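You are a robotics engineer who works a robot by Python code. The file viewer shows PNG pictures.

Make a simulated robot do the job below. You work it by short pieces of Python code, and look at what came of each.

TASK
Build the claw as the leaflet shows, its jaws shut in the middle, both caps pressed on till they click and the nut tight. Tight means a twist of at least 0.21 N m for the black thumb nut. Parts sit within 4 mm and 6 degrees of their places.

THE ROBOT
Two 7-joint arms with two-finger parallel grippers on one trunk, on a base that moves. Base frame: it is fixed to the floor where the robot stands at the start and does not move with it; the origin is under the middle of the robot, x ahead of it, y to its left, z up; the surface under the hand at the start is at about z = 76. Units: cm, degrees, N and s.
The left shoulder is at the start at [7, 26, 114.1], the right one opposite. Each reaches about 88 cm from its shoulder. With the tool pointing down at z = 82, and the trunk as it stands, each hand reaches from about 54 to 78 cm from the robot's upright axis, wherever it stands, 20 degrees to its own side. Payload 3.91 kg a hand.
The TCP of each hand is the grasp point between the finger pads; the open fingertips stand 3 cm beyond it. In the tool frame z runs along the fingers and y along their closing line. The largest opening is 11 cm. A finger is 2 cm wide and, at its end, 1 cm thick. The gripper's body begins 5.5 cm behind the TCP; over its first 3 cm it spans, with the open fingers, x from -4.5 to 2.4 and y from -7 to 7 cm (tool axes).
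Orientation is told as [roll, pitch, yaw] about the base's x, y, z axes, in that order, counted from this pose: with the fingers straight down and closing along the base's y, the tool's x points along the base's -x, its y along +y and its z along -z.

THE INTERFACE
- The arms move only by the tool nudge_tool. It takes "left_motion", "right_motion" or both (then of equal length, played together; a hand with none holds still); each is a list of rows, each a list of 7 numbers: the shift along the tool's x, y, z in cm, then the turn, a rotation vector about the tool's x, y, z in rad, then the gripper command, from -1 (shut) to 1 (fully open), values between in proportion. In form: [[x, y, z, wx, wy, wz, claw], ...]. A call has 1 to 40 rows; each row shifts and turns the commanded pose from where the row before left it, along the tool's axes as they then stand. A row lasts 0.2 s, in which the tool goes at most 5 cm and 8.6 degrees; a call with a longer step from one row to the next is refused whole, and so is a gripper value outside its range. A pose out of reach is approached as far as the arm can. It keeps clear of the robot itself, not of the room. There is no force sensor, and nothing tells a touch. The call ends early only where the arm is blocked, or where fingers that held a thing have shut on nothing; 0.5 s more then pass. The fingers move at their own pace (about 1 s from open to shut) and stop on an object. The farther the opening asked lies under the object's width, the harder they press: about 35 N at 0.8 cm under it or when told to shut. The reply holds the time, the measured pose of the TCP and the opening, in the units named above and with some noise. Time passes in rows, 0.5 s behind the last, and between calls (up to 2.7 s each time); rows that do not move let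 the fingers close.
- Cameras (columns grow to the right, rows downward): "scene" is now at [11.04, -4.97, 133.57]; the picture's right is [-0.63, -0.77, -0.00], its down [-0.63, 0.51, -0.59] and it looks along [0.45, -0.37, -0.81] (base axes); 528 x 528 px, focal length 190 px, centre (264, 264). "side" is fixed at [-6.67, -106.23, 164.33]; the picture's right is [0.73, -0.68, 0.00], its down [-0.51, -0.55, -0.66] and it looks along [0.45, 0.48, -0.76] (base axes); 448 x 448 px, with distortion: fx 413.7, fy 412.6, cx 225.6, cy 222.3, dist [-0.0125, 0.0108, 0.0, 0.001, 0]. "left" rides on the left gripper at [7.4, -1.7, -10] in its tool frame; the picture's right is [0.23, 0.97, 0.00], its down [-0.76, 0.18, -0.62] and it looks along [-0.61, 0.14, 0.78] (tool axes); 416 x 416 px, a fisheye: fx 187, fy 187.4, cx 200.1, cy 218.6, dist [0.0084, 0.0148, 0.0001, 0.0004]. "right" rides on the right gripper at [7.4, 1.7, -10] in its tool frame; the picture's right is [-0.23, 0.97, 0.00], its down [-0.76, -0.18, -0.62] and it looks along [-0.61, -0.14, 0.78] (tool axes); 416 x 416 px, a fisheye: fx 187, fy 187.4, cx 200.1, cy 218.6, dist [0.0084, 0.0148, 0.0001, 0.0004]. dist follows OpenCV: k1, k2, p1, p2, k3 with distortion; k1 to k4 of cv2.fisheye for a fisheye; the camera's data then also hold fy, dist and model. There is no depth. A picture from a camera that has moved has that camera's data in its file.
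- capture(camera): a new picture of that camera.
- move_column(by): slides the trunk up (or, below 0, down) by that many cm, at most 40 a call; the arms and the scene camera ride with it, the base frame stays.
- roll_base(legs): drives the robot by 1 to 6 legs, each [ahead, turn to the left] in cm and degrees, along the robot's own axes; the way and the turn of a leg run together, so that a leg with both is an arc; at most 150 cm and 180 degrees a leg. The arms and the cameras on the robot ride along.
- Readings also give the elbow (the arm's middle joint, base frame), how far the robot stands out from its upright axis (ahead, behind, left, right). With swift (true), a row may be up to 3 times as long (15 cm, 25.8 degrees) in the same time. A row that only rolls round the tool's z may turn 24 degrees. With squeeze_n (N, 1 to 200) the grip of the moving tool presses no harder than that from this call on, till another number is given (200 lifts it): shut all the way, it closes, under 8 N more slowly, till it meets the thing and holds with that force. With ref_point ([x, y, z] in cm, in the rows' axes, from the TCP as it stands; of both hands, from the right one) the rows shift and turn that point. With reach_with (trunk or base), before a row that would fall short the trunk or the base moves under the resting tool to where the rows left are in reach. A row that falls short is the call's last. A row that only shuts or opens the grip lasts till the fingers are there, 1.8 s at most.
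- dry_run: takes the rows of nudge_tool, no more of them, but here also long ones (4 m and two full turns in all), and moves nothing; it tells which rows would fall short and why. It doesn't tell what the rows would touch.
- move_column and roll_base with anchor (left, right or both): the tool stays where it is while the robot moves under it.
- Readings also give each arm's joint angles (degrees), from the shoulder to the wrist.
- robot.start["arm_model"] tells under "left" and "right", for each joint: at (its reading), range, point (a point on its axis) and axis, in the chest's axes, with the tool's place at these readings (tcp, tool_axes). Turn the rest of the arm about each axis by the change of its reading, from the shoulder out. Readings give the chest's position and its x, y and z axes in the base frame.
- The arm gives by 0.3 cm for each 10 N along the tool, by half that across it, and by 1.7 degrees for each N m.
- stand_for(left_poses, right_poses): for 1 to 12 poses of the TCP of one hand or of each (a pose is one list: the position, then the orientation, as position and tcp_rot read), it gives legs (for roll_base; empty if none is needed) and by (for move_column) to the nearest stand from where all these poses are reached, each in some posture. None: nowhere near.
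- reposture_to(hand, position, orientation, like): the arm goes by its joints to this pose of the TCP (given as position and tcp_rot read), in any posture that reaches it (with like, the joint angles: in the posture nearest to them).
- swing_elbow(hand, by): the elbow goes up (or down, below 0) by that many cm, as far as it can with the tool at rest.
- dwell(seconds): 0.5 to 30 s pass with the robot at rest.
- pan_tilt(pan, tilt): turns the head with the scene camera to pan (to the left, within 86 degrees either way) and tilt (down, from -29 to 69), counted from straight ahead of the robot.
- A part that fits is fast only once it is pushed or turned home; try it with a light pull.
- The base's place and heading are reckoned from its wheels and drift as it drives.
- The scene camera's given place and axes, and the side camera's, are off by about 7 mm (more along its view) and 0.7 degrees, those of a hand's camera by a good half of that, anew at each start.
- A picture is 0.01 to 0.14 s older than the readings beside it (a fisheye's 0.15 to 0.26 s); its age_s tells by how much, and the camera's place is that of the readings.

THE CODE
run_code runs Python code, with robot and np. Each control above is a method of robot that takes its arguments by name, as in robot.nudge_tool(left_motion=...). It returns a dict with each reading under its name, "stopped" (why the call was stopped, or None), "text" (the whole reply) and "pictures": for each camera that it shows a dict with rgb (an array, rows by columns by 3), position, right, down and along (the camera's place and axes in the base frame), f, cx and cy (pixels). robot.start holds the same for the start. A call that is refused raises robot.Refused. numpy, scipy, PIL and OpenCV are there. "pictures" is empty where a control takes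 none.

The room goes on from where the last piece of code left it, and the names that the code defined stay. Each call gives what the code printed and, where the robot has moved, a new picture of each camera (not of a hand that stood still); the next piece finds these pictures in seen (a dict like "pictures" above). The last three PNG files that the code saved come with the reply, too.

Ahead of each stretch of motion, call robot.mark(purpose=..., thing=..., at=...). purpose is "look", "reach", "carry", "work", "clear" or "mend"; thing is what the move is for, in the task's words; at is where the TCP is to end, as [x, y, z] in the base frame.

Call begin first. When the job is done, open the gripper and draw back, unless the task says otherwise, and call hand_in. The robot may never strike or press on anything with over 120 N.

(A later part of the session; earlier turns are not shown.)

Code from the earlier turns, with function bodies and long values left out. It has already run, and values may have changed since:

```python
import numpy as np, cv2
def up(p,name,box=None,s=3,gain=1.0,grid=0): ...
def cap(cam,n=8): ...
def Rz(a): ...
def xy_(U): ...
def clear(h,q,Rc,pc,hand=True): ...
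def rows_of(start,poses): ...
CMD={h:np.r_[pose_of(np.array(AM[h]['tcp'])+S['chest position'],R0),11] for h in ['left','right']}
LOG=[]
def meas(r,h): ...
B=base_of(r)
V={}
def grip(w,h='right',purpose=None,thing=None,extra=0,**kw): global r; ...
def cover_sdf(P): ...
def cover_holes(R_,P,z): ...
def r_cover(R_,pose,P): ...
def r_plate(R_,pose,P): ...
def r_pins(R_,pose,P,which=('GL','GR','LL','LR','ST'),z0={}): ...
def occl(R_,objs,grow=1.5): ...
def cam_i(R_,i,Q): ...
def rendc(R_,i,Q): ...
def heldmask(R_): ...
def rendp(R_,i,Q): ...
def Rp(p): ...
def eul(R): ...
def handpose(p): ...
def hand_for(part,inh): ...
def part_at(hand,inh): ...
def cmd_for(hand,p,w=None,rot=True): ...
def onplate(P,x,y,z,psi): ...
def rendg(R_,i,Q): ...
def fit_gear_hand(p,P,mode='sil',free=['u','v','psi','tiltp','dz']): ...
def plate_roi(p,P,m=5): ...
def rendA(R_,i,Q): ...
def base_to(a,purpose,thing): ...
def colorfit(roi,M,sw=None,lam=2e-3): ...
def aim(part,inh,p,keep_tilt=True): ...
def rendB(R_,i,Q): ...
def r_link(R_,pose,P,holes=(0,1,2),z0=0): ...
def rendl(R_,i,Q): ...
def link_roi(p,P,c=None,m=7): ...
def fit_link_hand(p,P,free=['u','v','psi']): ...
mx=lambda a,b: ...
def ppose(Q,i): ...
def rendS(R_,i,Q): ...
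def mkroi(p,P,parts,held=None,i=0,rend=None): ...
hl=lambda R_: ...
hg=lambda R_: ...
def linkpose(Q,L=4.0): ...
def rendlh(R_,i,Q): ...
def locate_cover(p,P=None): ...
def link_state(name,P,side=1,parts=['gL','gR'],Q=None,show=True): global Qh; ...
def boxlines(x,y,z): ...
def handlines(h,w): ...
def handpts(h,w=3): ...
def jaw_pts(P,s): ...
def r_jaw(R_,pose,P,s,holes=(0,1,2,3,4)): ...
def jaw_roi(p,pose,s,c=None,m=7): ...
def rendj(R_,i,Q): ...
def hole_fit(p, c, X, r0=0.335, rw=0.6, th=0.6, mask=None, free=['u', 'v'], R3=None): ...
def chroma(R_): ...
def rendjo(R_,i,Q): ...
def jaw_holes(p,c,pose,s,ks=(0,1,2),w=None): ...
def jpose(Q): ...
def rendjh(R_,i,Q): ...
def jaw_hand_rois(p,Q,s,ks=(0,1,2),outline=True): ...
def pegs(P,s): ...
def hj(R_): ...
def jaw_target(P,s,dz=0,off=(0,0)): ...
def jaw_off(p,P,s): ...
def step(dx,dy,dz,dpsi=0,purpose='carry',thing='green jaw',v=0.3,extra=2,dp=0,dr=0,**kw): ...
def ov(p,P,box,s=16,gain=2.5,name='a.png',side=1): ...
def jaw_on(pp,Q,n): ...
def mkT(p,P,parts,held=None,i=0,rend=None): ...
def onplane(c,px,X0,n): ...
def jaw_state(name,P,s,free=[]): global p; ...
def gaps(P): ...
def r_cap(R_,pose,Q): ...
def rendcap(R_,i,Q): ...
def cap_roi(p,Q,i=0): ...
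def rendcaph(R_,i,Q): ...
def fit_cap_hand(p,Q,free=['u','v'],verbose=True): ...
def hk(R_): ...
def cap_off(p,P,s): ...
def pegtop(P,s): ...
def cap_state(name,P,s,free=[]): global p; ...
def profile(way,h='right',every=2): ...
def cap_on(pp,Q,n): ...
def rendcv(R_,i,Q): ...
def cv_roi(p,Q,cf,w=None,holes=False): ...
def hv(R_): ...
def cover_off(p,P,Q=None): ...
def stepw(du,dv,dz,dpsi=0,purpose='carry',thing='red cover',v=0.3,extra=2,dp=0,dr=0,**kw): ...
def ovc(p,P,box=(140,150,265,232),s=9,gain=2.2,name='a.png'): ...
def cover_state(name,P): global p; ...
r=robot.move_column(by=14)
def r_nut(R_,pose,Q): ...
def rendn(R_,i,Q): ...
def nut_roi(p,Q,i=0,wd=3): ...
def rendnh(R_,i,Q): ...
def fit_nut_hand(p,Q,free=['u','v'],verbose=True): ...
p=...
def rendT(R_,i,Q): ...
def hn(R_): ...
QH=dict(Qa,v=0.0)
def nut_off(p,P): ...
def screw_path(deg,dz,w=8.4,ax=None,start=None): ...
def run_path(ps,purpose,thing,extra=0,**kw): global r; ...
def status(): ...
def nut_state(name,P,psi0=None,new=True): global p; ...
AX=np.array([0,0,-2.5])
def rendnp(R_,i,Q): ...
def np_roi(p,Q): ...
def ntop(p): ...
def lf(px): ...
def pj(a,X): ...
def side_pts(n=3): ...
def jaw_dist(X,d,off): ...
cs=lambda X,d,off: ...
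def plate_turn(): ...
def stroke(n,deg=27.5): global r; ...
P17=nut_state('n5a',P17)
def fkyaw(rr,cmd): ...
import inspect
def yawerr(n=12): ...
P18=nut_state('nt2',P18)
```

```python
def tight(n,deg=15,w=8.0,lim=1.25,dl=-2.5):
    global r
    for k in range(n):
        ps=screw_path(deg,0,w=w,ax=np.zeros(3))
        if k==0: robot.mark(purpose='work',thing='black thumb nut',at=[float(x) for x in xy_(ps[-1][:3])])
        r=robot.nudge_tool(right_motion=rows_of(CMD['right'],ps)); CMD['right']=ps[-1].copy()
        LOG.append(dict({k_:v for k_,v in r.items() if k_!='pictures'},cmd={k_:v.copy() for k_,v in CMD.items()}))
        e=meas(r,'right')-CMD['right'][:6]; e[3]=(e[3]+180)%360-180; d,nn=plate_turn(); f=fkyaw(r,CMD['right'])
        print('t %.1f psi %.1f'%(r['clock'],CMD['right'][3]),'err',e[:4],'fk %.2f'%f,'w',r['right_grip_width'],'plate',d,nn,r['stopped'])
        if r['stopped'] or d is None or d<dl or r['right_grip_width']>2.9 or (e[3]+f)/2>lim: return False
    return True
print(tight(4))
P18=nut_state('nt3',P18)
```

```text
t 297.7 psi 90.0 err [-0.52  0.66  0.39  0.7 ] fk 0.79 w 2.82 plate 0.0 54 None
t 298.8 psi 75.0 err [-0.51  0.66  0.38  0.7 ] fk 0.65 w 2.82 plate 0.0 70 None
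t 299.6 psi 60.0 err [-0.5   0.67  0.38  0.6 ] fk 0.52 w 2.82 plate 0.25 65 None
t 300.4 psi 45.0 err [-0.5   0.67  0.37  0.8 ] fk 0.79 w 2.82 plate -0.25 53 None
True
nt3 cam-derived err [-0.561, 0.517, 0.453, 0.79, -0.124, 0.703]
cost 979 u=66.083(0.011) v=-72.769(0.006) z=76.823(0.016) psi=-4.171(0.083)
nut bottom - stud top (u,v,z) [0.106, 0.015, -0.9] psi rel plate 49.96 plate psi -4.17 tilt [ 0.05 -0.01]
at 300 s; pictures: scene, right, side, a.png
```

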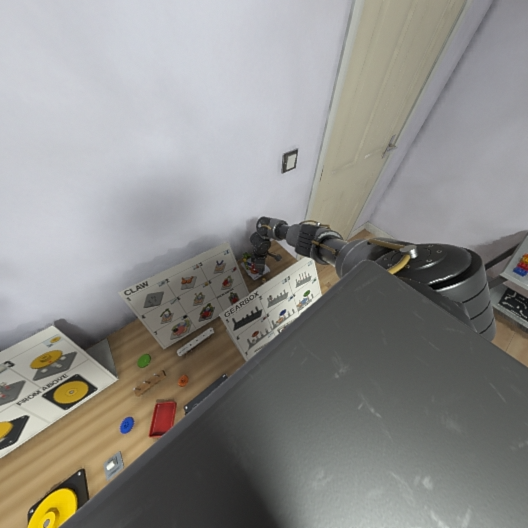

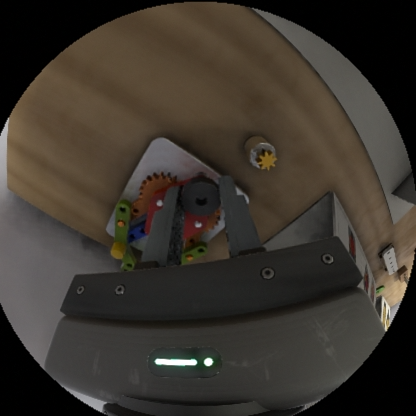

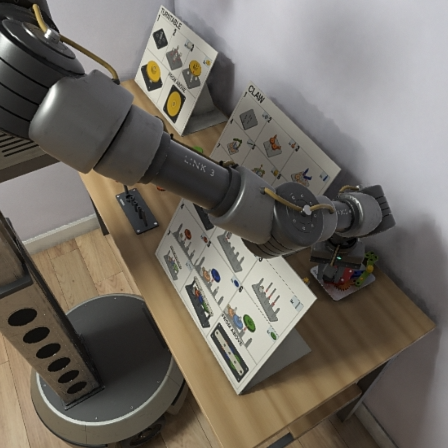

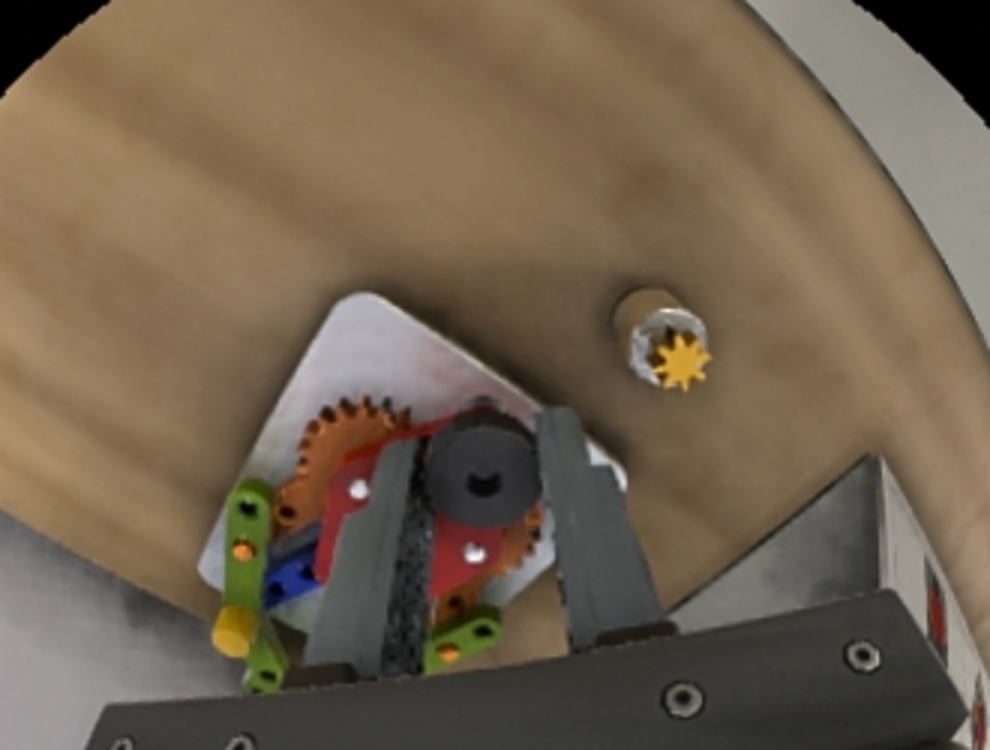

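```python
print(tight(4,deg=22.5,w=12))
status()
P18=nut_state('nt4',P18)
try: print(ntop(p))
except Exception as e: print(e)
```

```text
t 301.2 psi 22.5 err [-0.5   0.67  0.36  0.9 ] fk 0.91 w 2.82 plate 0.25 60 None
t 302.1 psi 0.0 err [-0.5   0.68  0.36  0.8 ] fk 0.84 w 2.82 plate 0.25 80 None
t 302.8 psi -22.5 err [-0.65  0.59  0.53  0.8 ] fk 0.70 w 2.82 plate -0.25 94 None
t 303.6 psi -45.0 err [-0.64  0.6   0.52  0.7 ] fk 0.60 w 2.82 plate -0.25 86 None
True
clear ['3.6 gear', '6.2 claw'] elbow [ 39.35 -74.68 114.03] ["right joints allow a turn about the tool's z of: [290.0, -350.0]"]
nt4 cam-derived err [-0.511, 0.868, 0.506, 0.742, -0.567, -0.149]
cost 1366 u=66.167(0.008) v=-72.408(0.006) z=76.897(0.012) psi=-5.165(0.066)
nut bottom - stud top (u,v,z) [0.072, -0.05, -0.921] psi rel plate 320.91 plate psi -5.16 tilt [0.1  0.07]
cost 197 ntop=3.224(0.029)
3.224321371218465
at 304 s; pictures: scene, right, side, a.png
```

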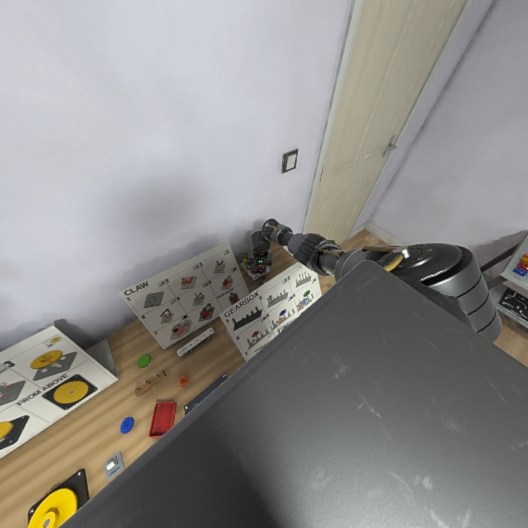

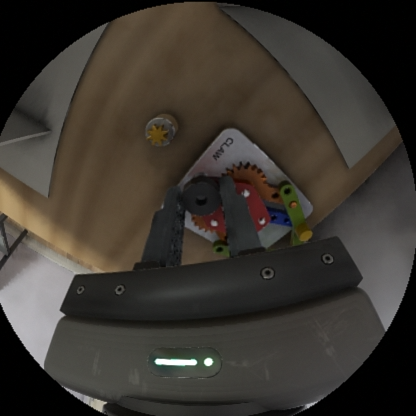

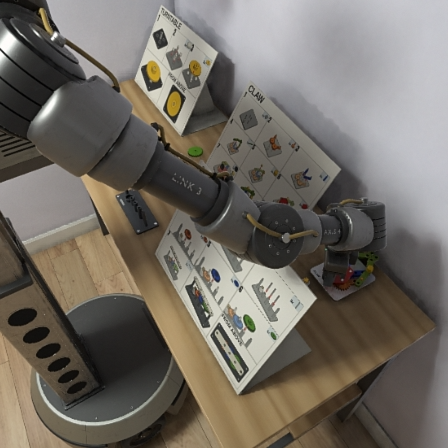

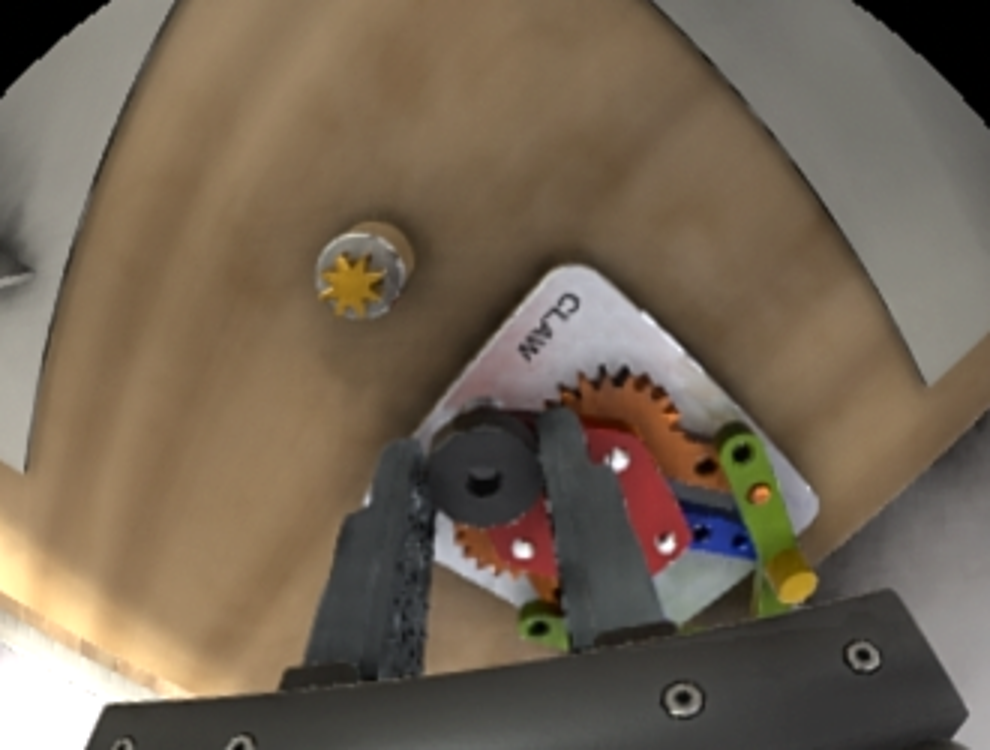

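```python
stepw(0,0,0.75,purpose='work',thing='black thumb nut',v=0.4,extra=0)
grip(3.8,purpose='work',thing='black thumb nut')
print('fk',fkyaw(r,CMD['right']))
ps=screw_path(-330,0,w=22,ax=np.zeros(3))
d=robot.dry_run(right_motion=rows_of(CMD['right'],ps)); print(d['text'][:400])
P19=nut_state('nt5',P18)
```

```text
2 rows; stopped None t 304.4 cmd [ 63.66 -73.05  82.19 -45.     0.71   0.22   0.  ] err [-0.63  0.59 -0.22  0.5  -0.71 -0.12] w 2.82 q [37.1, 25.8, -25.0, 43.2, -66.3, -51.5, 112.1] zc 140.03
grip 3.8 None 304.9 [-0.62  0.59 -0.22  0.5  -0.71 -0.12]
fk 0.5334303661838931
every row is in reach
nt5 cam-derived err [-0.504, 0.856, -0.233, 0.668, -0.64, -0.149]
cost 1198 u=66.184(0.008) v=-72.318(0.005) z=76.879(0.012) psi=-2.972(0.060)
nut bottom - stud top (u,v,z) [0.066, -0.032, -0.893] psi rel plate 318.64 plate psi -2.97 tilt [0.02 0.07]
at 305 s; pictures: scene, right, side, a.png
```

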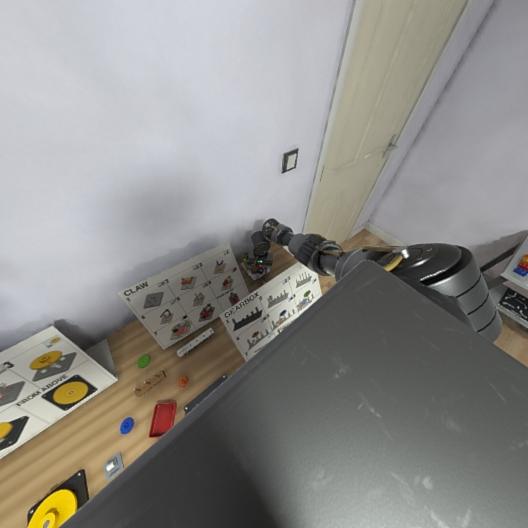

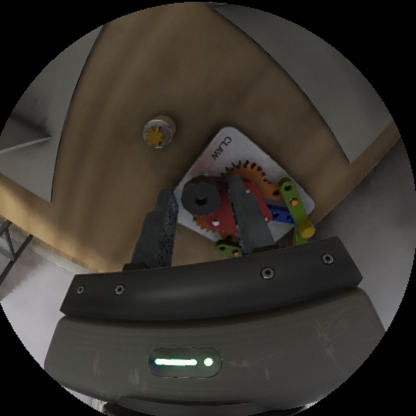

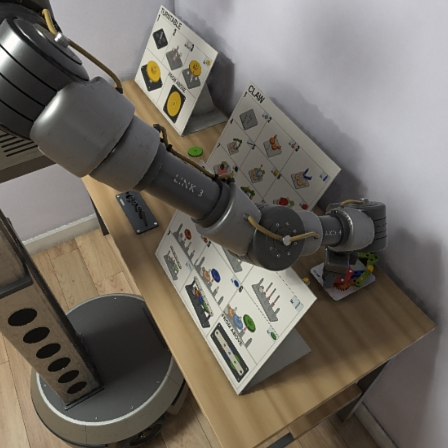

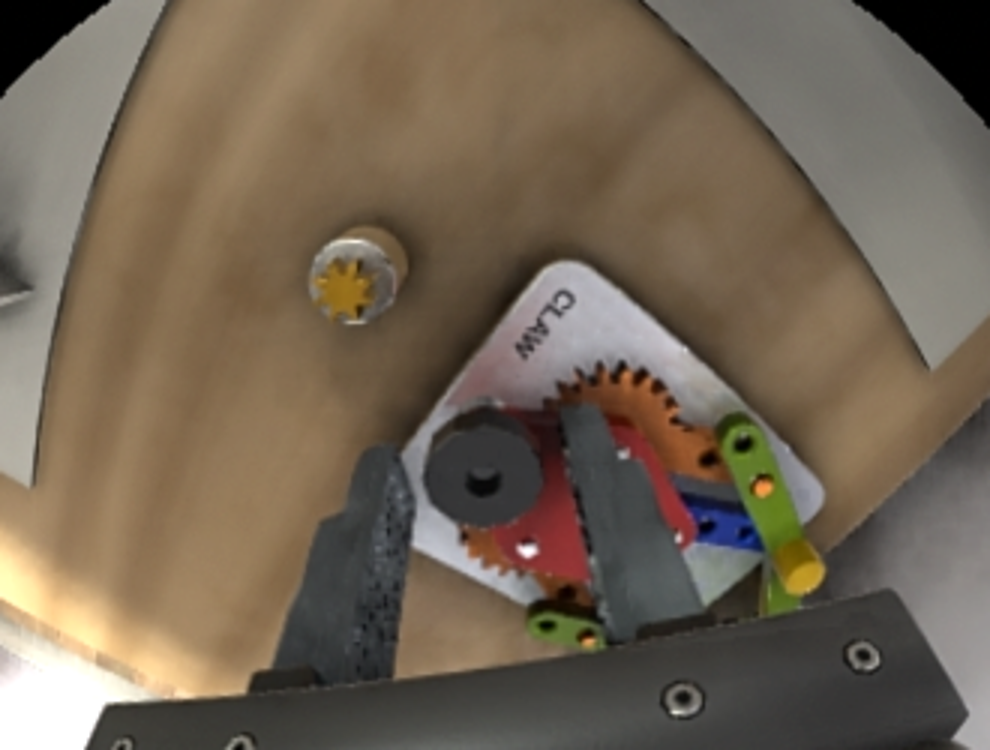

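```python
run_path(ps,'work','black thumb nut'); print('fk',fkyaw(r,CMD['right'])); status()
P19=nut_state('nt6',P19)
try: print(ntop(p))
except Exception as e: print(e)
```

```text
15 rows; stopped None t 308.4 cmd [ 63.66 -73.05  82.19 285.     0.5    0.55   3.8 ] err [-0.68  0.65 -0.42  0.8  -0.5  -0.65] w 3.8 q [67.2, 29.8, -122.4, 54.3, -42.9, 6.4, -162.4]
fk 0.7464884665099589
clear ['8.0 claw', '2.2 claw'] elbow [ 47.01 -76.31 124.9 ] ["right joints allow a turn about the tool's z of: [360.0, -20.0]"]
nt6 cam-derived err [-0.504, 0.98, -0.225, 0.724, -0.493, -0.644]
cost 1626 u=66.253(0.006) v=-72.173(0.005) z=76.903(0.009) psi=-2.855(0.049)
nut bottom - stud top (u,v,z) [-0.011, -0.048, -0.909] psi rel plate 288.58 plate psi -2.85 tilt [-0.03 -0.1 ]
cost 204 ntop=3.239(0.015)
3.2392540263502796
at 308 s; pictures: scene, right, side, a.png
```

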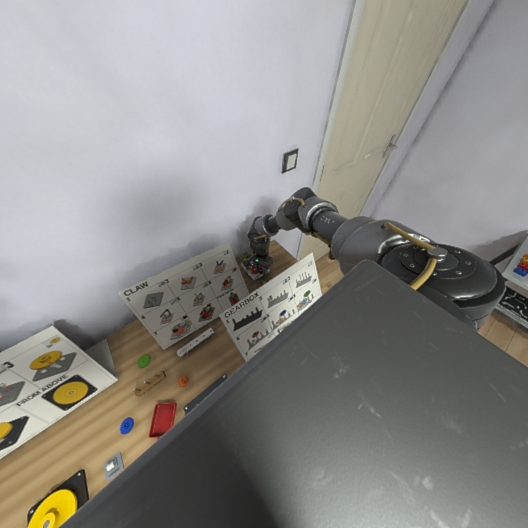

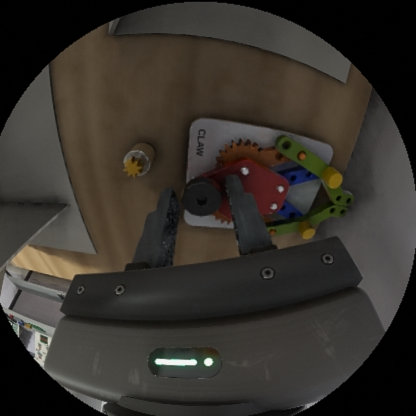

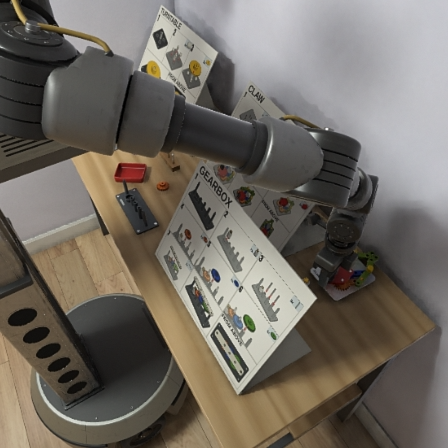

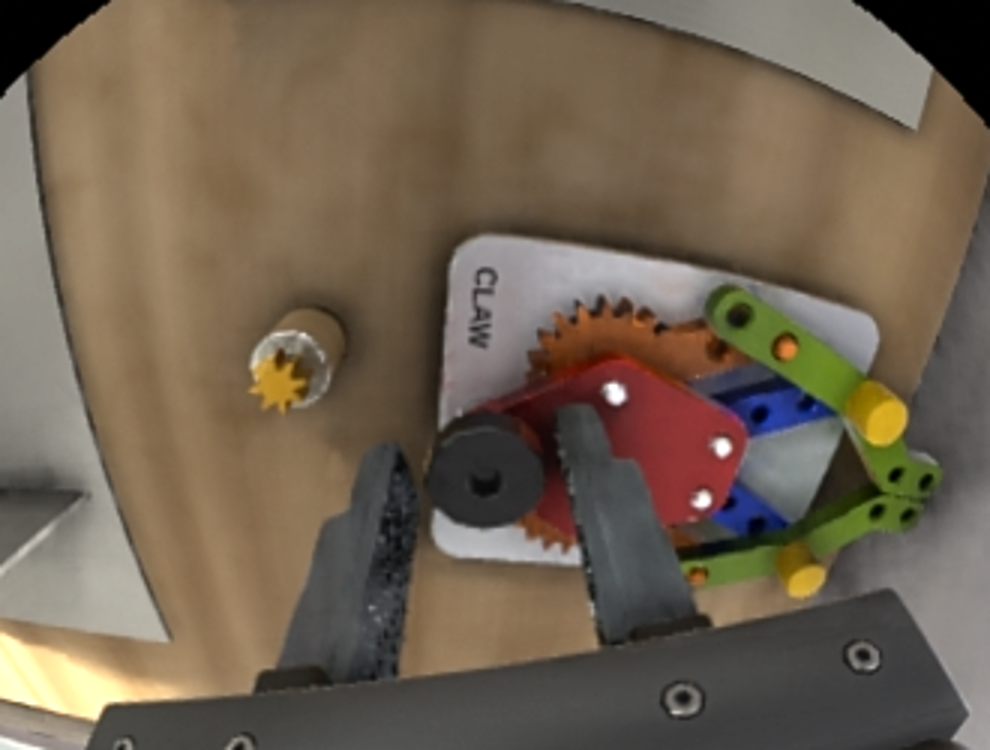

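```python
grip(0,purpose='work',thing='black thumb nut'); print('fk',fkyaw(r,CMD['right']))
run_path(screw_path(15,0.75,w=5,ax=np.zeros(3)),'work','black thumb nut'); print('fk',fkyaw(r,CMD['right'])); d,nn=plate_turn(); print(d,nn)
if d is not None and d>-2.5 and r['right_grip_width']<2.9: print(tight(8,deg=15,w=8,dl=-3.0))
P19=nut_state('nt7',P19)
try: print(ntop(p))
except Exception as e: print(e)
```

```text
grip 2.82 None 309.2 [  -0.64    0.62   -0.43 -359.4    -0.5    -0.65]
fk 0.6303465607813905
3 rows; stopped None t 310.2 cmd [ 63.66 -73.05  81.44 270.     0.35   0.66   0.  ] err [-0.66  0.61  0.31  0.8  -0.35 -0.76] w 2.82 q [65.4, 29.9, -117.8, 51.9, -45.4, 5.3, -151.0]
fk 0.7283898988528676
0.0 81
t 311.0 psi 255.0 err [-0.67  0.61  0.3   0.5 ] fk 0.50 w 2.82 plate 0.25 61 None
t 311.7 psi 240.0 err [-0.67  0.62  0.29  0.5 ] fk 0.52 w 2.82 plate 0.0 64 None
t 312.5 psi 225.0 err [-0.68  0.63  0.29  0.8 ] fk 0.74 w 2.82 plate 0.25 48 None
t 313.3 psi 210.0 err [-0.69  0.64  0.28  1.  ] fk 0.93 w 2.82 plate 0.0 47 None
t 314.0 psi 195.0 err [-0.69  0.66  0.28  0.6 ] fk 0.47 w 2.82 plate 0.5 48 None
t 314.8 psi 180.0 err [-0.58  0.74  0.27  0.5 ] fk 0.51 w 2.82 plate 0.25 69 None
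t 315.6 psi 165.0 err [-0.58  0.75  0.27  0.5 ] fk 0.51 w 2.82 plate 0.25 75 None
t 316.4 psi 150.0 err [-0.58  0.77  0.26  0.5 ] fk 0.43 w 2.82 plate 0.25 69 None
True
nt7 cam-derived err [-0.262, 0.56, 0.495, 0.506, 0.764, -0.021]
cost 2697 u=66.507(0.004) v=-72.806(0.005) z=76.893(0.008) psi=-5.400(0.042)
nut bottom - stud top (u,v,z) [-0.025, 0.029, -0.929] psi rel plate 155.91 plate psi -5.40 tilt [-0.02 -0.05]
cost 94 ntop=3.169(0.036)
3.1693207230933345
at 316 s; pictures: scene, right, side, a.png
```

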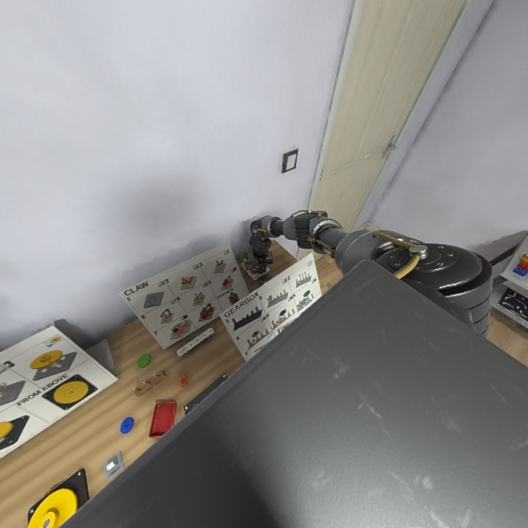

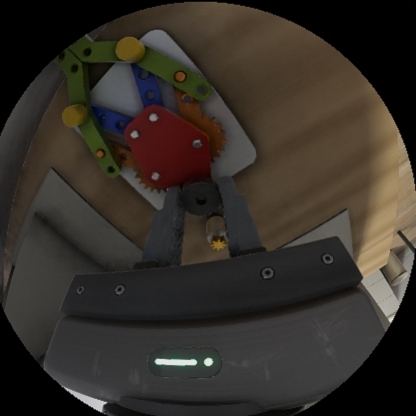

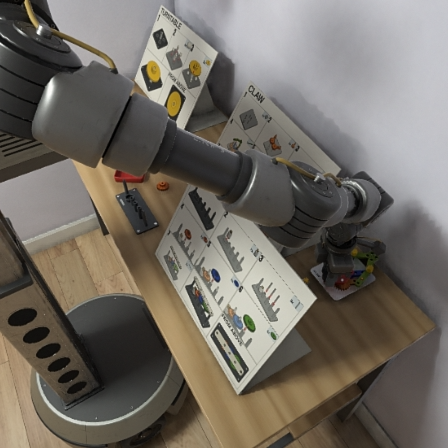

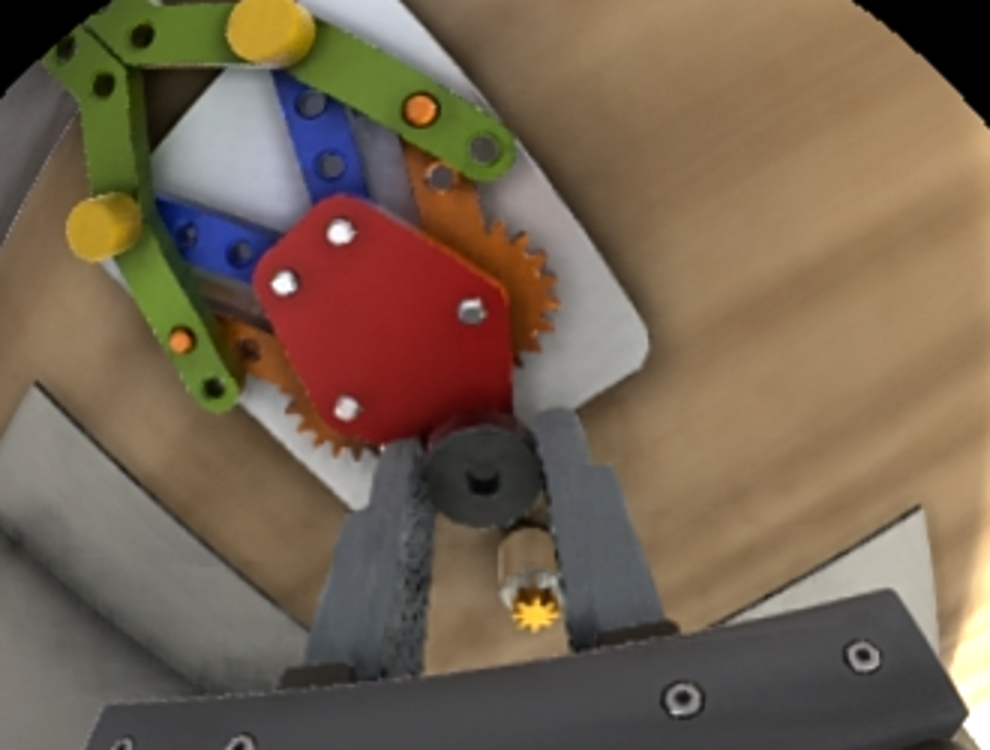

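```python
print(tight(13,deg=15,w=15,dl=-2.5,lim=1.2))
P19=nut_state('nt8',P19); status()
try: print(ntop(p))
except Exception as e: print(e)
```

```text
t 317.3 psi 135.0 err [-0.56  0.77  0.25  0.7 ] fk 0.56 w 2.82 plate 0.0 63 None
t 317.9 psi 120.0 err [-0.55  0.78  0.25  0.9 ] fk 0.80 w 2.82 plate -1.25 29 None
t 318.5 psi 105.0 err [-0.54  0.79  0.25  0.9 ] fk 0.82 w 2.82 plate -2.0 26 None
t 319.1 psi 90.0 err [-0.49  0.7   0.31  0.7 ] fk 0.74 w 2.82 plate 0.0 55 None
t 319.8 psi 75.0 err [-0.47  0.7   0.31  0.6 ] fk 0.50 w 2.82 plate 0.0 75 None
t 320.3 psi 60.0 err [-0.46  0.69  0.3   0.6 ] fk 0.62 w 2.82 plate 0.25 58 None
t 320.9 psi 45.0 err [-0.45  0.69  0.3   0.8 ] fk 0.80 w 2.82 plate -0.25 55 None
t 321.6 psi 30.0 err [-0.45  0.68  0.29  0.6 ] fk 0.67 w 2.82 plate -0.5 57 None
t 322.4 psi 15.0 err [-0.44  0.67  0.28  0.5 ] fk 0.51 w 2.82 plate -0.25 57 None
t 323.0 psi 0.0 err [-0.44  0.59  0.21  0.7 ] fk 0.70 w 2.82 plate 0.25 86 None
t 323.7 psi -15.0 err [-0.45  0.57  0.2   0.7 ] fk 0.79 w 2.82 plate -0.5 97 None
t 324.3 psi -30.0 err [-0.46  0.56  0.2   0.8 ] fk 0.80 w 2.82 plate -0.25 92 None
t 325.0 psi -45.0 err [-0.45  0.55  0.19  0.6 ] fk 0.56 w 2.82 plate -1.0 96 None
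True
nt8 cam-derived err [-0.484, 0.78, 0.384, 0.573, -0.789, -0.003]
cost 1340 u=66.171(0.008) v=-72.395(0.005) z=76.909(0.012) psi=-4.077(0.063)
nut bottom - stud top (u,v,z) [0.096, -0.079, -1.056] psi rel plate 319.65 plate psi -4.08 tilt [-0.12  0.22]
clear ['3.2 gear', '6.1 claw'] elbow [ 39.31 -74.86 113.84] ["right joints allow a turn about the tool's z of: [290.0, -350.0]"]
cost 211 ntop=3.218(0.029)
3.2177182658168184
at 325 s; pictures: scene, right, side, a.png
```

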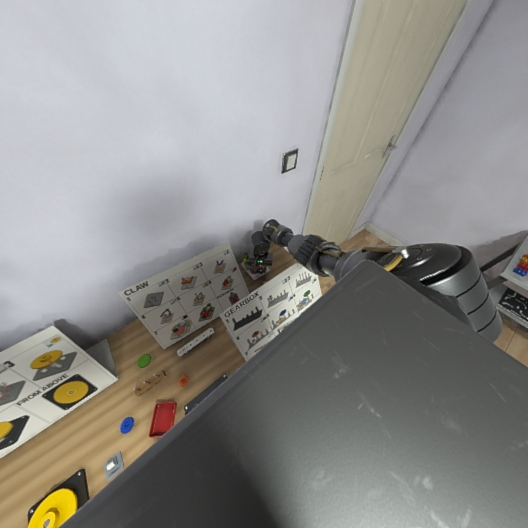

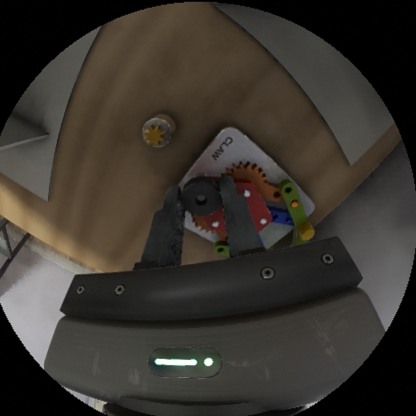

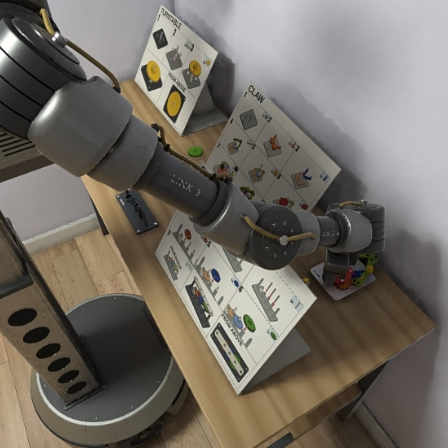

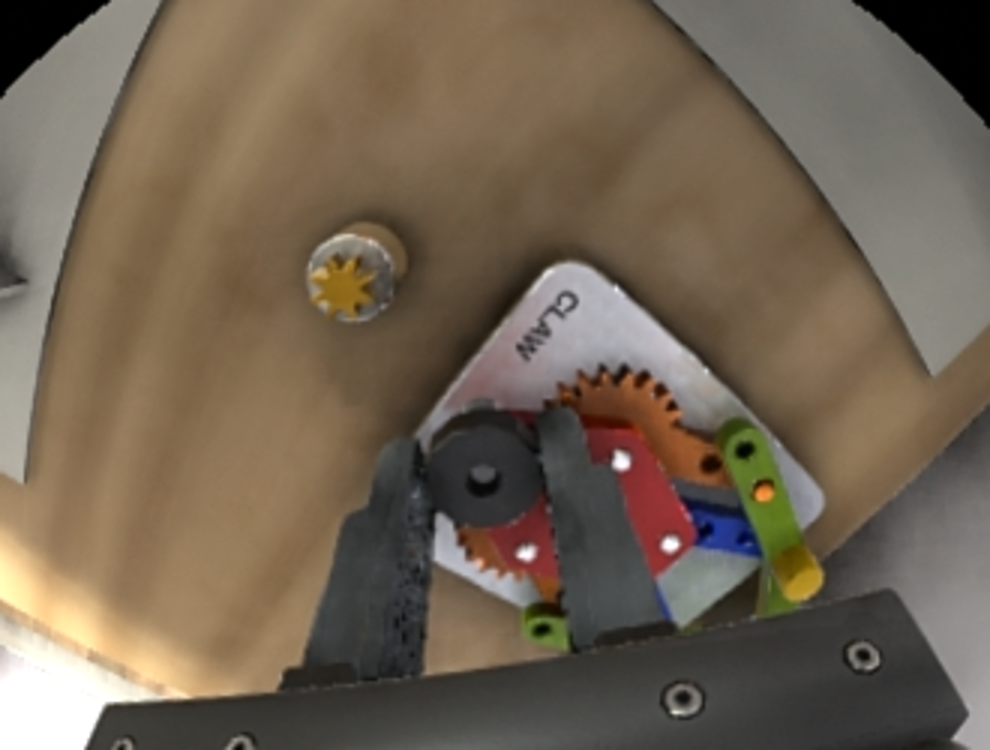

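```python
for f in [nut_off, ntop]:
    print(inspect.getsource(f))
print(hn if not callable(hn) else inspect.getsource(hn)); print(AX)
print([k for k in V.keys()][-25:])
from PIL import Image
ims=[]
for nme in ['nt4','nt8','nt7','nt1']:
    a=V[nme]['rgb'].astype(float)[165:230,170:235]
    a=np.clip((a/255*2.6),0,1)**0.7*255
    ims.append(np.array(Image.fromarray(a.astype(np.uint8)).resize((65*7,65*7),Image.BICUBIC)))
Image.fromarray(np.vstack([np.hstack(ims[:2]),np.hstack(ims[2:])])).save('a.png')
```

```text
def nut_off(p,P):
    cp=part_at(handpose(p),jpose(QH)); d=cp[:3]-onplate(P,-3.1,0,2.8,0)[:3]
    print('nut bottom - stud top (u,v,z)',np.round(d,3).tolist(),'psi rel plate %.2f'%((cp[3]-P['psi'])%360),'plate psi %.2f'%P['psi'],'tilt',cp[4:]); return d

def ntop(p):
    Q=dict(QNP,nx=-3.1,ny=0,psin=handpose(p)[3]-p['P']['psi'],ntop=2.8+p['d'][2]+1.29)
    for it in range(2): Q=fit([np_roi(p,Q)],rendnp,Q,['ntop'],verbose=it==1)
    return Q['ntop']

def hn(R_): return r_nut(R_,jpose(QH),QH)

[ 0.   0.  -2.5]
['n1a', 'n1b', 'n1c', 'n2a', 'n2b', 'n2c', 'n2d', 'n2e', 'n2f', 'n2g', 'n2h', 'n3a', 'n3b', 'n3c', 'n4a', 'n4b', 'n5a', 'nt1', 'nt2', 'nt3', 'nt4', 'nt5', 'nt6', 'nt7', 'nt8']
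at 325 s; pictures: a.png
```

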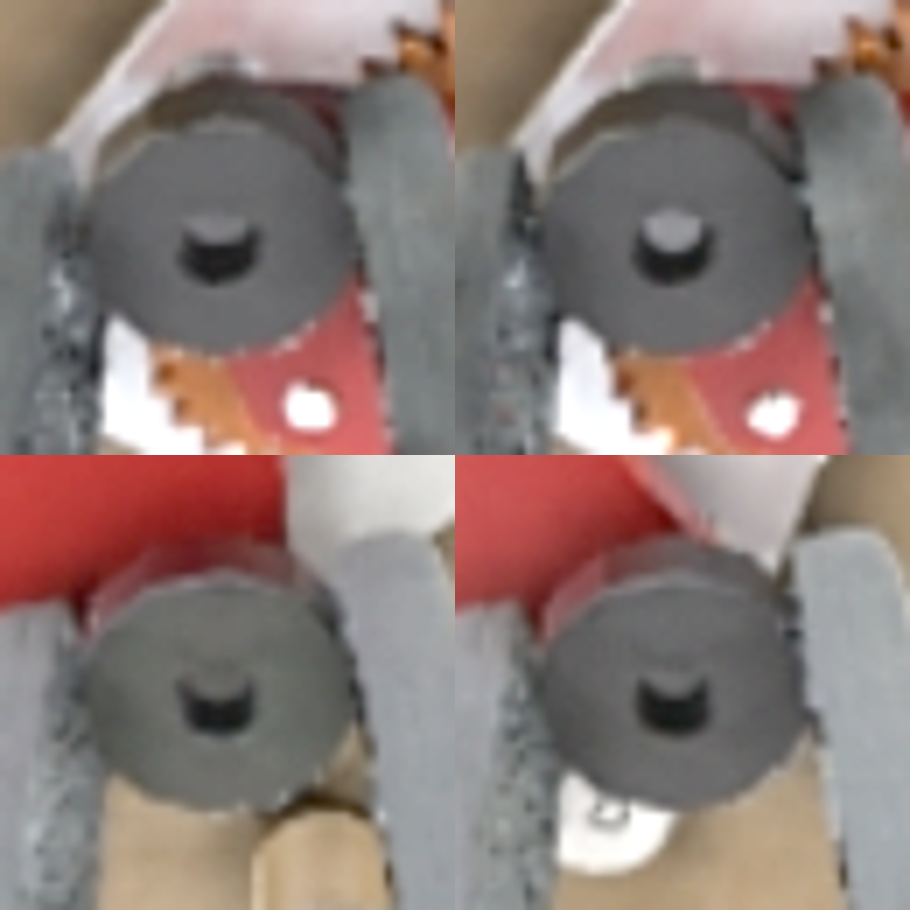

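```python
print({k:(round(float(v),3) if np.isscalar(v) else v) for k,v in QH.items()}); print(jpose(QH))
for nme in ['n3a','n3b','n3c','n4a','n4b','n5a','nt1','nt2','nt3','nt4','nt5','nt6','nt7','nt8']:
    q=V[nme]
    if 'd' in q: h=handpose(q); print(nme,'psi %.0f'%h[3],'tcp over plate %.3f'%(h[2]-q['P']['z']),q['d'])
```

```text
{'N': 12.0, 'nr': 1.454, 'nh': 1.02, 'nhr': 0.426, 'u': -0.002, 'v': 0.0, 'z': -3.17, 'psi': 0.0, 'tiltp': -0.045, 'tiltr': 0.0, 'cost': 315.183}
[-0.    0.   -3.17  0.   -0.04  0.  ]
n3a psi -159 tcp over plate 5.426 [-0.13 -0.04 -0.54]
n3b psi 82 tcp over plate 5.301 [ 0.06  0.18 -0.67]
n3c psi -18 tcp over plate 5.221 [ 0.21 -0.04 -0.75]
n4a psi 133 tcp over plate 5.242 [-0.05  0.11 -0.73]
n4b psi -77 tcp over plate 5.161 [-0.06 -0.03 -0.81]
n5a psi 118 tcp over plate 5.169 [ 0.03  0.05 -0.8 ]
nt1 psi 118 tcp over plate 5.164 [ 0.02  0.06 -0.81]
nt2 psi 106 tcp over plate 5.155 [ 0.02  0.07 -0.81]
nt3 psi 46 tcp over plate 5.070 [ 0.11  0.02 -0.9 ]
nt4 psi -44 tcp over plate 5.049 [ 0.07 -0.05 -0.92]
nt5 psi -44 tcp over plate 5.077 [ 0.07 -0.03 -0.89]
nt6 psi -74 tcp over plate 5.061 [-0.01 -0.05 -0.91]
nt7 psi 151 tcp over plate 5.041 [-0.03  0.03 -0.93]
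nt8 psi -44 tcp over plate 4.914 [ 0.1  -0.08 -1.06]
at 325 s; pictures: none, as the robot has not moved
```

```python
stepw(0,0,0.66,purpose='work',thing='black thumb nut',v=0.4,extra=0)
grip(3.8,purpose='work',thing='black thumb nut')
ps=screw_path(-330,0,w=22,ax=np.zeros(3))
run_path(ps,'work','black thumb nut'); print('fk',fkyaw(r,CMD['right'])); status()
P19=nut_state('nt9',P19)
try: print(ntop(p))
except Exception as e: print(e)
```

```text
2 rows; stopped None t 325.9 cmd [ 63.66 -73.05  82.1  -45.     0.71   0.22   0.  ] err [-0.59  0.54 -0.46  0.5  -0.91 -0.22] w 2.82 q [36.4, 25.2, -22.4, 42.9, -65.6, -53.2, 110.0] zc 139.92
grip 3.81 None 326.6 [-0.62  0.5  -0.19  0.4  -0.91 -0.12]
15 rows; stopped None t 330.1 cmd [ 63.66 -73.05  82.1  285.     0.5    0.55   3.8 ] err [-0.58  0.68 -0.33  0.9  -0.5  -0.55] w 3.81 q [66.5, 30.0, -120.4, 53.9, -43.9, 5.4, -163.8]
fk 0.9059021967846093
clear ['7.9 claw', '2.1 claw'] elbow [ 46.47 -76.05 124.81] ["right joints allow a turn about the tool's z of: [360.0, -20.0]"]
nt9 cam-derived err [-0.443, 0.921, -0.241, 0.834, -0.444, -0.566]
cost 1856 u=66.229(0.006) v=-72.211(0.005) z=76.927(0.009) psi=-2.139(0.048)
nut bottom - stud top (u,v,z) [0.081, -0.031, -1.038] psi rel plate 287.97 plate psi -2.14 tilt [ 0.02 -0.02]
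cost 204 ntop=3.145(0.014)
3.1446100601220954
at 330 s; pictures: scene, right, side, a.png
```

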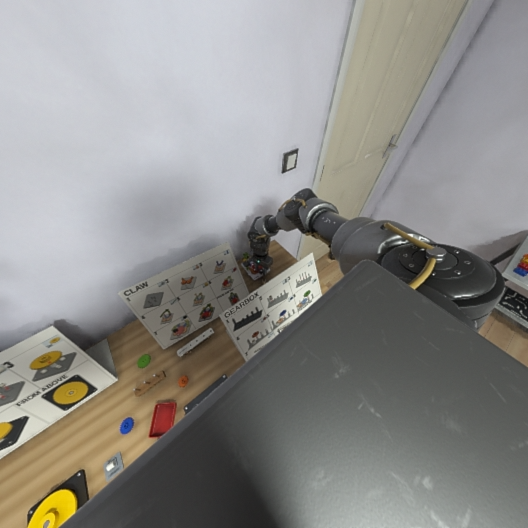

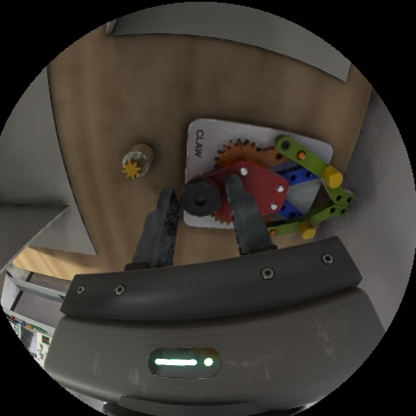

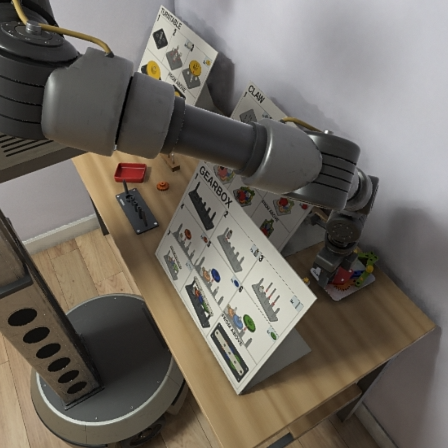

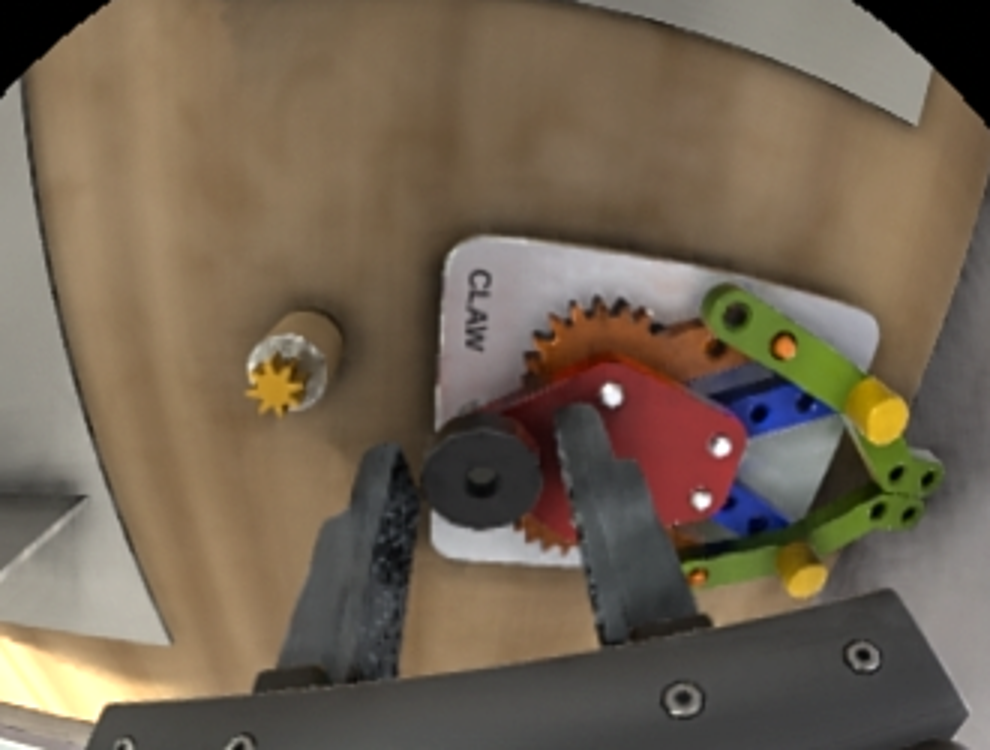

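```python
grip(0,purpose='work',thing='black thumb nut'); print('fk',fkyaw(r,CMD['right']))
run_path(screw_path(15,0.8,w=5,ax=np.zeros(3)),'work','black thumb nut'); f=fkyaw(r,CMD['right']); print('fk',f); d,nn=plate_turn(); print(d,nn)
if d is not None and d>-2.5 and r['right_grip_width']<2.9 and f<1.25: print(tight(21,deg=15,w=15,dl=-2.75,lim=1.2))
P19=nut_state('nt10',P19)
try: print(ntop(p))
except Exception as e: print(e)
```

```text
grip 2.8 None 330.9 [  -0.59    0.67   -0.34 -359.3    -0.5    -0.65]
fk 0.7955314629105033
3 rows; stopped None t 332.0 cmd [ 63.66 -73.05  81.3  270.     0.35   0.66   0.  ] err [-0.58  0.67  0.45  0.7  -0.35 -0.66] w 2.8 q [64.7, 30.0, -115.7, 51.6, -46.4, 4.2, -152.1]
fk 0.6750057531307334
0.25 89
t 332.6 psi 255.0 err [-0.56  0.67  0.44  0.6 ] fk 0.57 w 2.8 plate 0.25 72 None
t 333.2 psi 240.0 err [-0.55  0.67  0.44  0.8 ] fk 0.83 w 2.8 plate 0.0 65 None
t 333.8 psi 225.0 err [-0.55  0.66  0.43  0.7 ] fk 0.83 w 2.8 plate 0.25 52 None
t 334.4 psi 210.0 err [-0.55  0.66  0.42  0.9 ] fk 0.87 w 2.8 plate 0.5 51 None
t 335.1 psi 195.0 err [-0.53  0.64  0.42  0.6 ] fk 0.47 w 2.8 plate 0.0 54 None
t 335.7 psi 180.0 err [-0.48  0.64  0.39  0.7 ] fk 0.70 w 2.8 plate 0.25 53 None
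t 336.3 psi 165.0 err [-0.48  0.63  0.39  0.6 ] fk 0.71 w 2.8 plate 0.25 72 None
t 337.0 psi 150.0 err [-0.48  0.61  0.38  0.6 ] fk 0.56 w 2.8 plate 0.0 66 None
t 337.6 psi 135.0 err [-0.48  0.61  0.37  0.7 ] fk 0.79 w 2.8 plate -0.25 63 None
t 338.2 psi 120.0 err [-0.49  0.6   0.37  0.7 ] fk 0.58 w 2.8 plate -1.0 33 None
t 338.8 psi 105.0 err [-0.5   0.59  0.36  0.9 ] fk 0.87 w 2.8 plate -1.25 27 None
t 339.6 psi 90.0 err [-0.51  0.6   0.35  0.5 ] fk 0.47 w 2.8 plate 0.0 51 None
t 340.3 psi 75.0 err [-0.53  0.61  0.35  0.7 ] fk 0.73 w 2.8 plate 0.25 64 None
t 340.8 psi 60.0 err [-0.52  0.6   0.32  0.8 ] fk 0.86 w 2.8 plate 0.0 52 None
t 341.5 psi 45.0 err [-0.52  0.6   0.32  0.8 ] fk 0.87 w 2.8 plate 0.25 52 None
t 342.0 psi 30.0 err [-0.53  0.62  0.31  0.8 ] fk 0.72 w 2.8 plate 0.25 50 None
t 342.8 psi 15.0 err [-0.53  0.63  0.31  0.5 ] fk 0.44 w 2.8 plate 0.0 57 None
t 343.4 psi 0.0 err [-0.53  0.64  0.3   0.8 ] fk 0.81 w 2.8 plate 0.25 88 None
t 344.1 psi -15.0 err [-0.52  0.65  0.3   0.8 ] fk 0.71 w 2.8 plate -0.25 92 None
t 344.7 psi -30.0 err [-0.52  0.65  0.29  1.  ] fk 0.92 w 2.8 plate -1.0 80 None
t 345.2 psi -45.0 err [-0.6   0.64  0.24  0.9 ] fk 0.97 w 2.8 plate -0.25 68 None
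True
nt10 cam-derived err [-0.62, 0.74, 0.345, 0.868, -0.625, -0.021]
cost 1362 u=66.102(0.008) v=-72.630(0.005) z=76.833(0.012) psi=-6.140(0.060)
nut bottom - stud top (u,v,z) [0.025, -0.001, -1.159] psi rel plate 322.01 plate psi -6.14 tilt [0.04 0.2 ]
cost 263 ntop=3.072(0.027)
3.0723441164755227
at 345 s; pictures: scene, right, side, a.png
```

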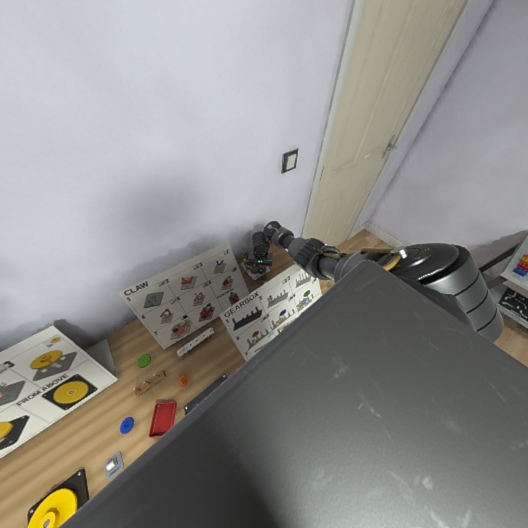

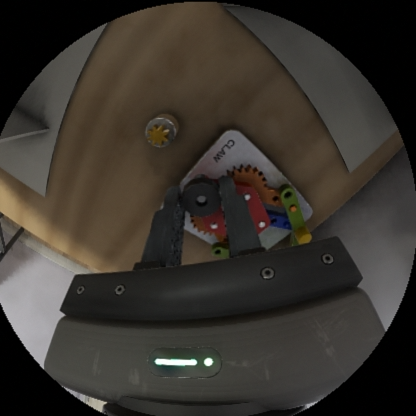

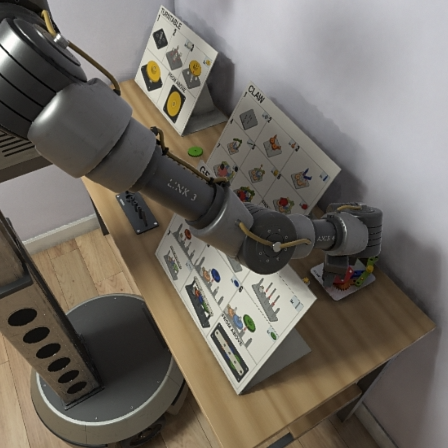

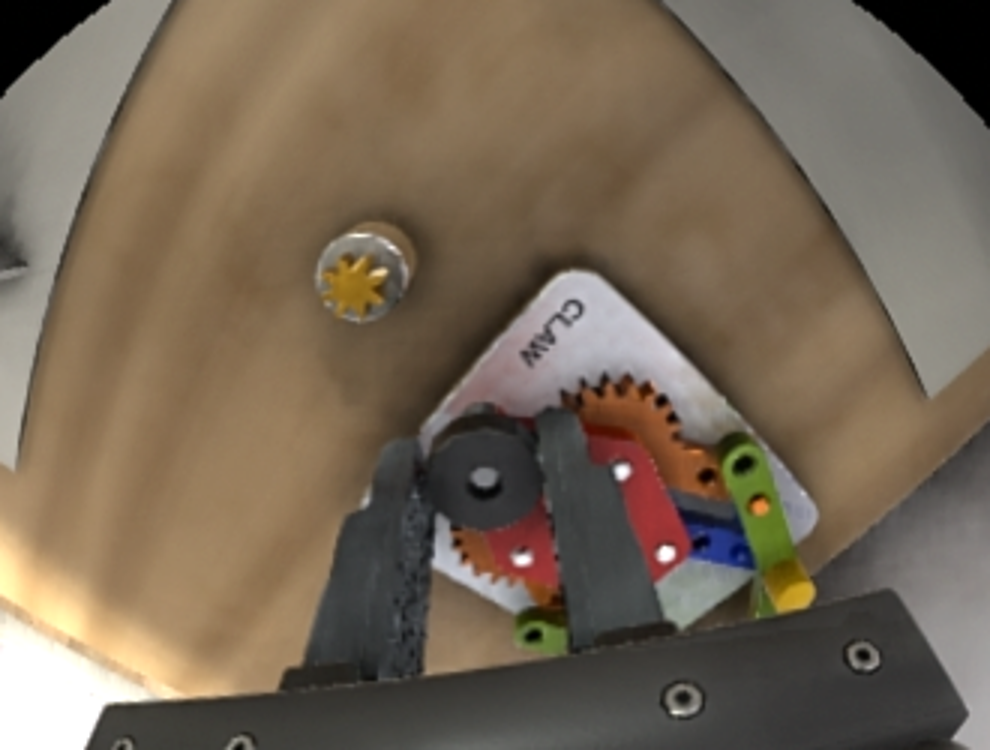

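```python
status(); print(r['right_joint angles'])
for L in LOG[-8:]:
    q=np.array(L['right_joint angles']); print(L['cmd']['right'][3], q, ['%.1f %s'%x for x in clear('right',q,Rz(B[2]),np.array([B[0],B[1],L['chest position'][2]]))])
s=cap('side',6); up(s,'a.png',(200,170,400,330),5,gain=1.3)
```

```text
clear ['2.4 gear', '6.1 claw'] elbow [ 38.43 -74.1  112.83] ["right joints allow a turn about the tool's z of: [290.0, -350.0]"]
[35.1, 23.9, -17.6, 42.8, -63.5, -56.6, 105.0]
60.00259088362739 [ 44.5  29.2 -50.7  41.5 -65.4 -33.   20.3] ['6.3 gear', '7.0 claw']
45.00376684584879 [ 43.3  28.5 -46.2  40.9 -65.6 -36.   32.6] ['5.8 gear', '6.8 claw']
30.004576560365877 [ 42.   27.9 -41.5  40.8 -65.7 -39.3  45.1] ['5.3 gear', '6.1 claw']
15.00480305896511 [ 40.7  27.3 -36.8  40.7 -65.7 -42.6  57.6] ['4.8 gear', '6.1 claw']
0.004385616848878726 [ 39.4  26.6 -32.2  41.  -65.5 -45.9  69.6] ['4.2 gear', '6.3 claw']
-14.996563941524954 [ 38.   25.9 -27.4  41.5 -65.1 -49.4  81.8] ['3.7 gear', '6.2 claw']
-29.99779117689326 [ 36.6  25.  -22.6  42.  -64.5 -52.9  93.5] ['3.1 gear', '6.1 claw']
-44.998967217844495 [ 35.1  23.9 -17.6  42.8 -63.5 -56.6 105. ] ['2.4 gear', '6.1 claw']
at 345 s; pictures: a.png
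```

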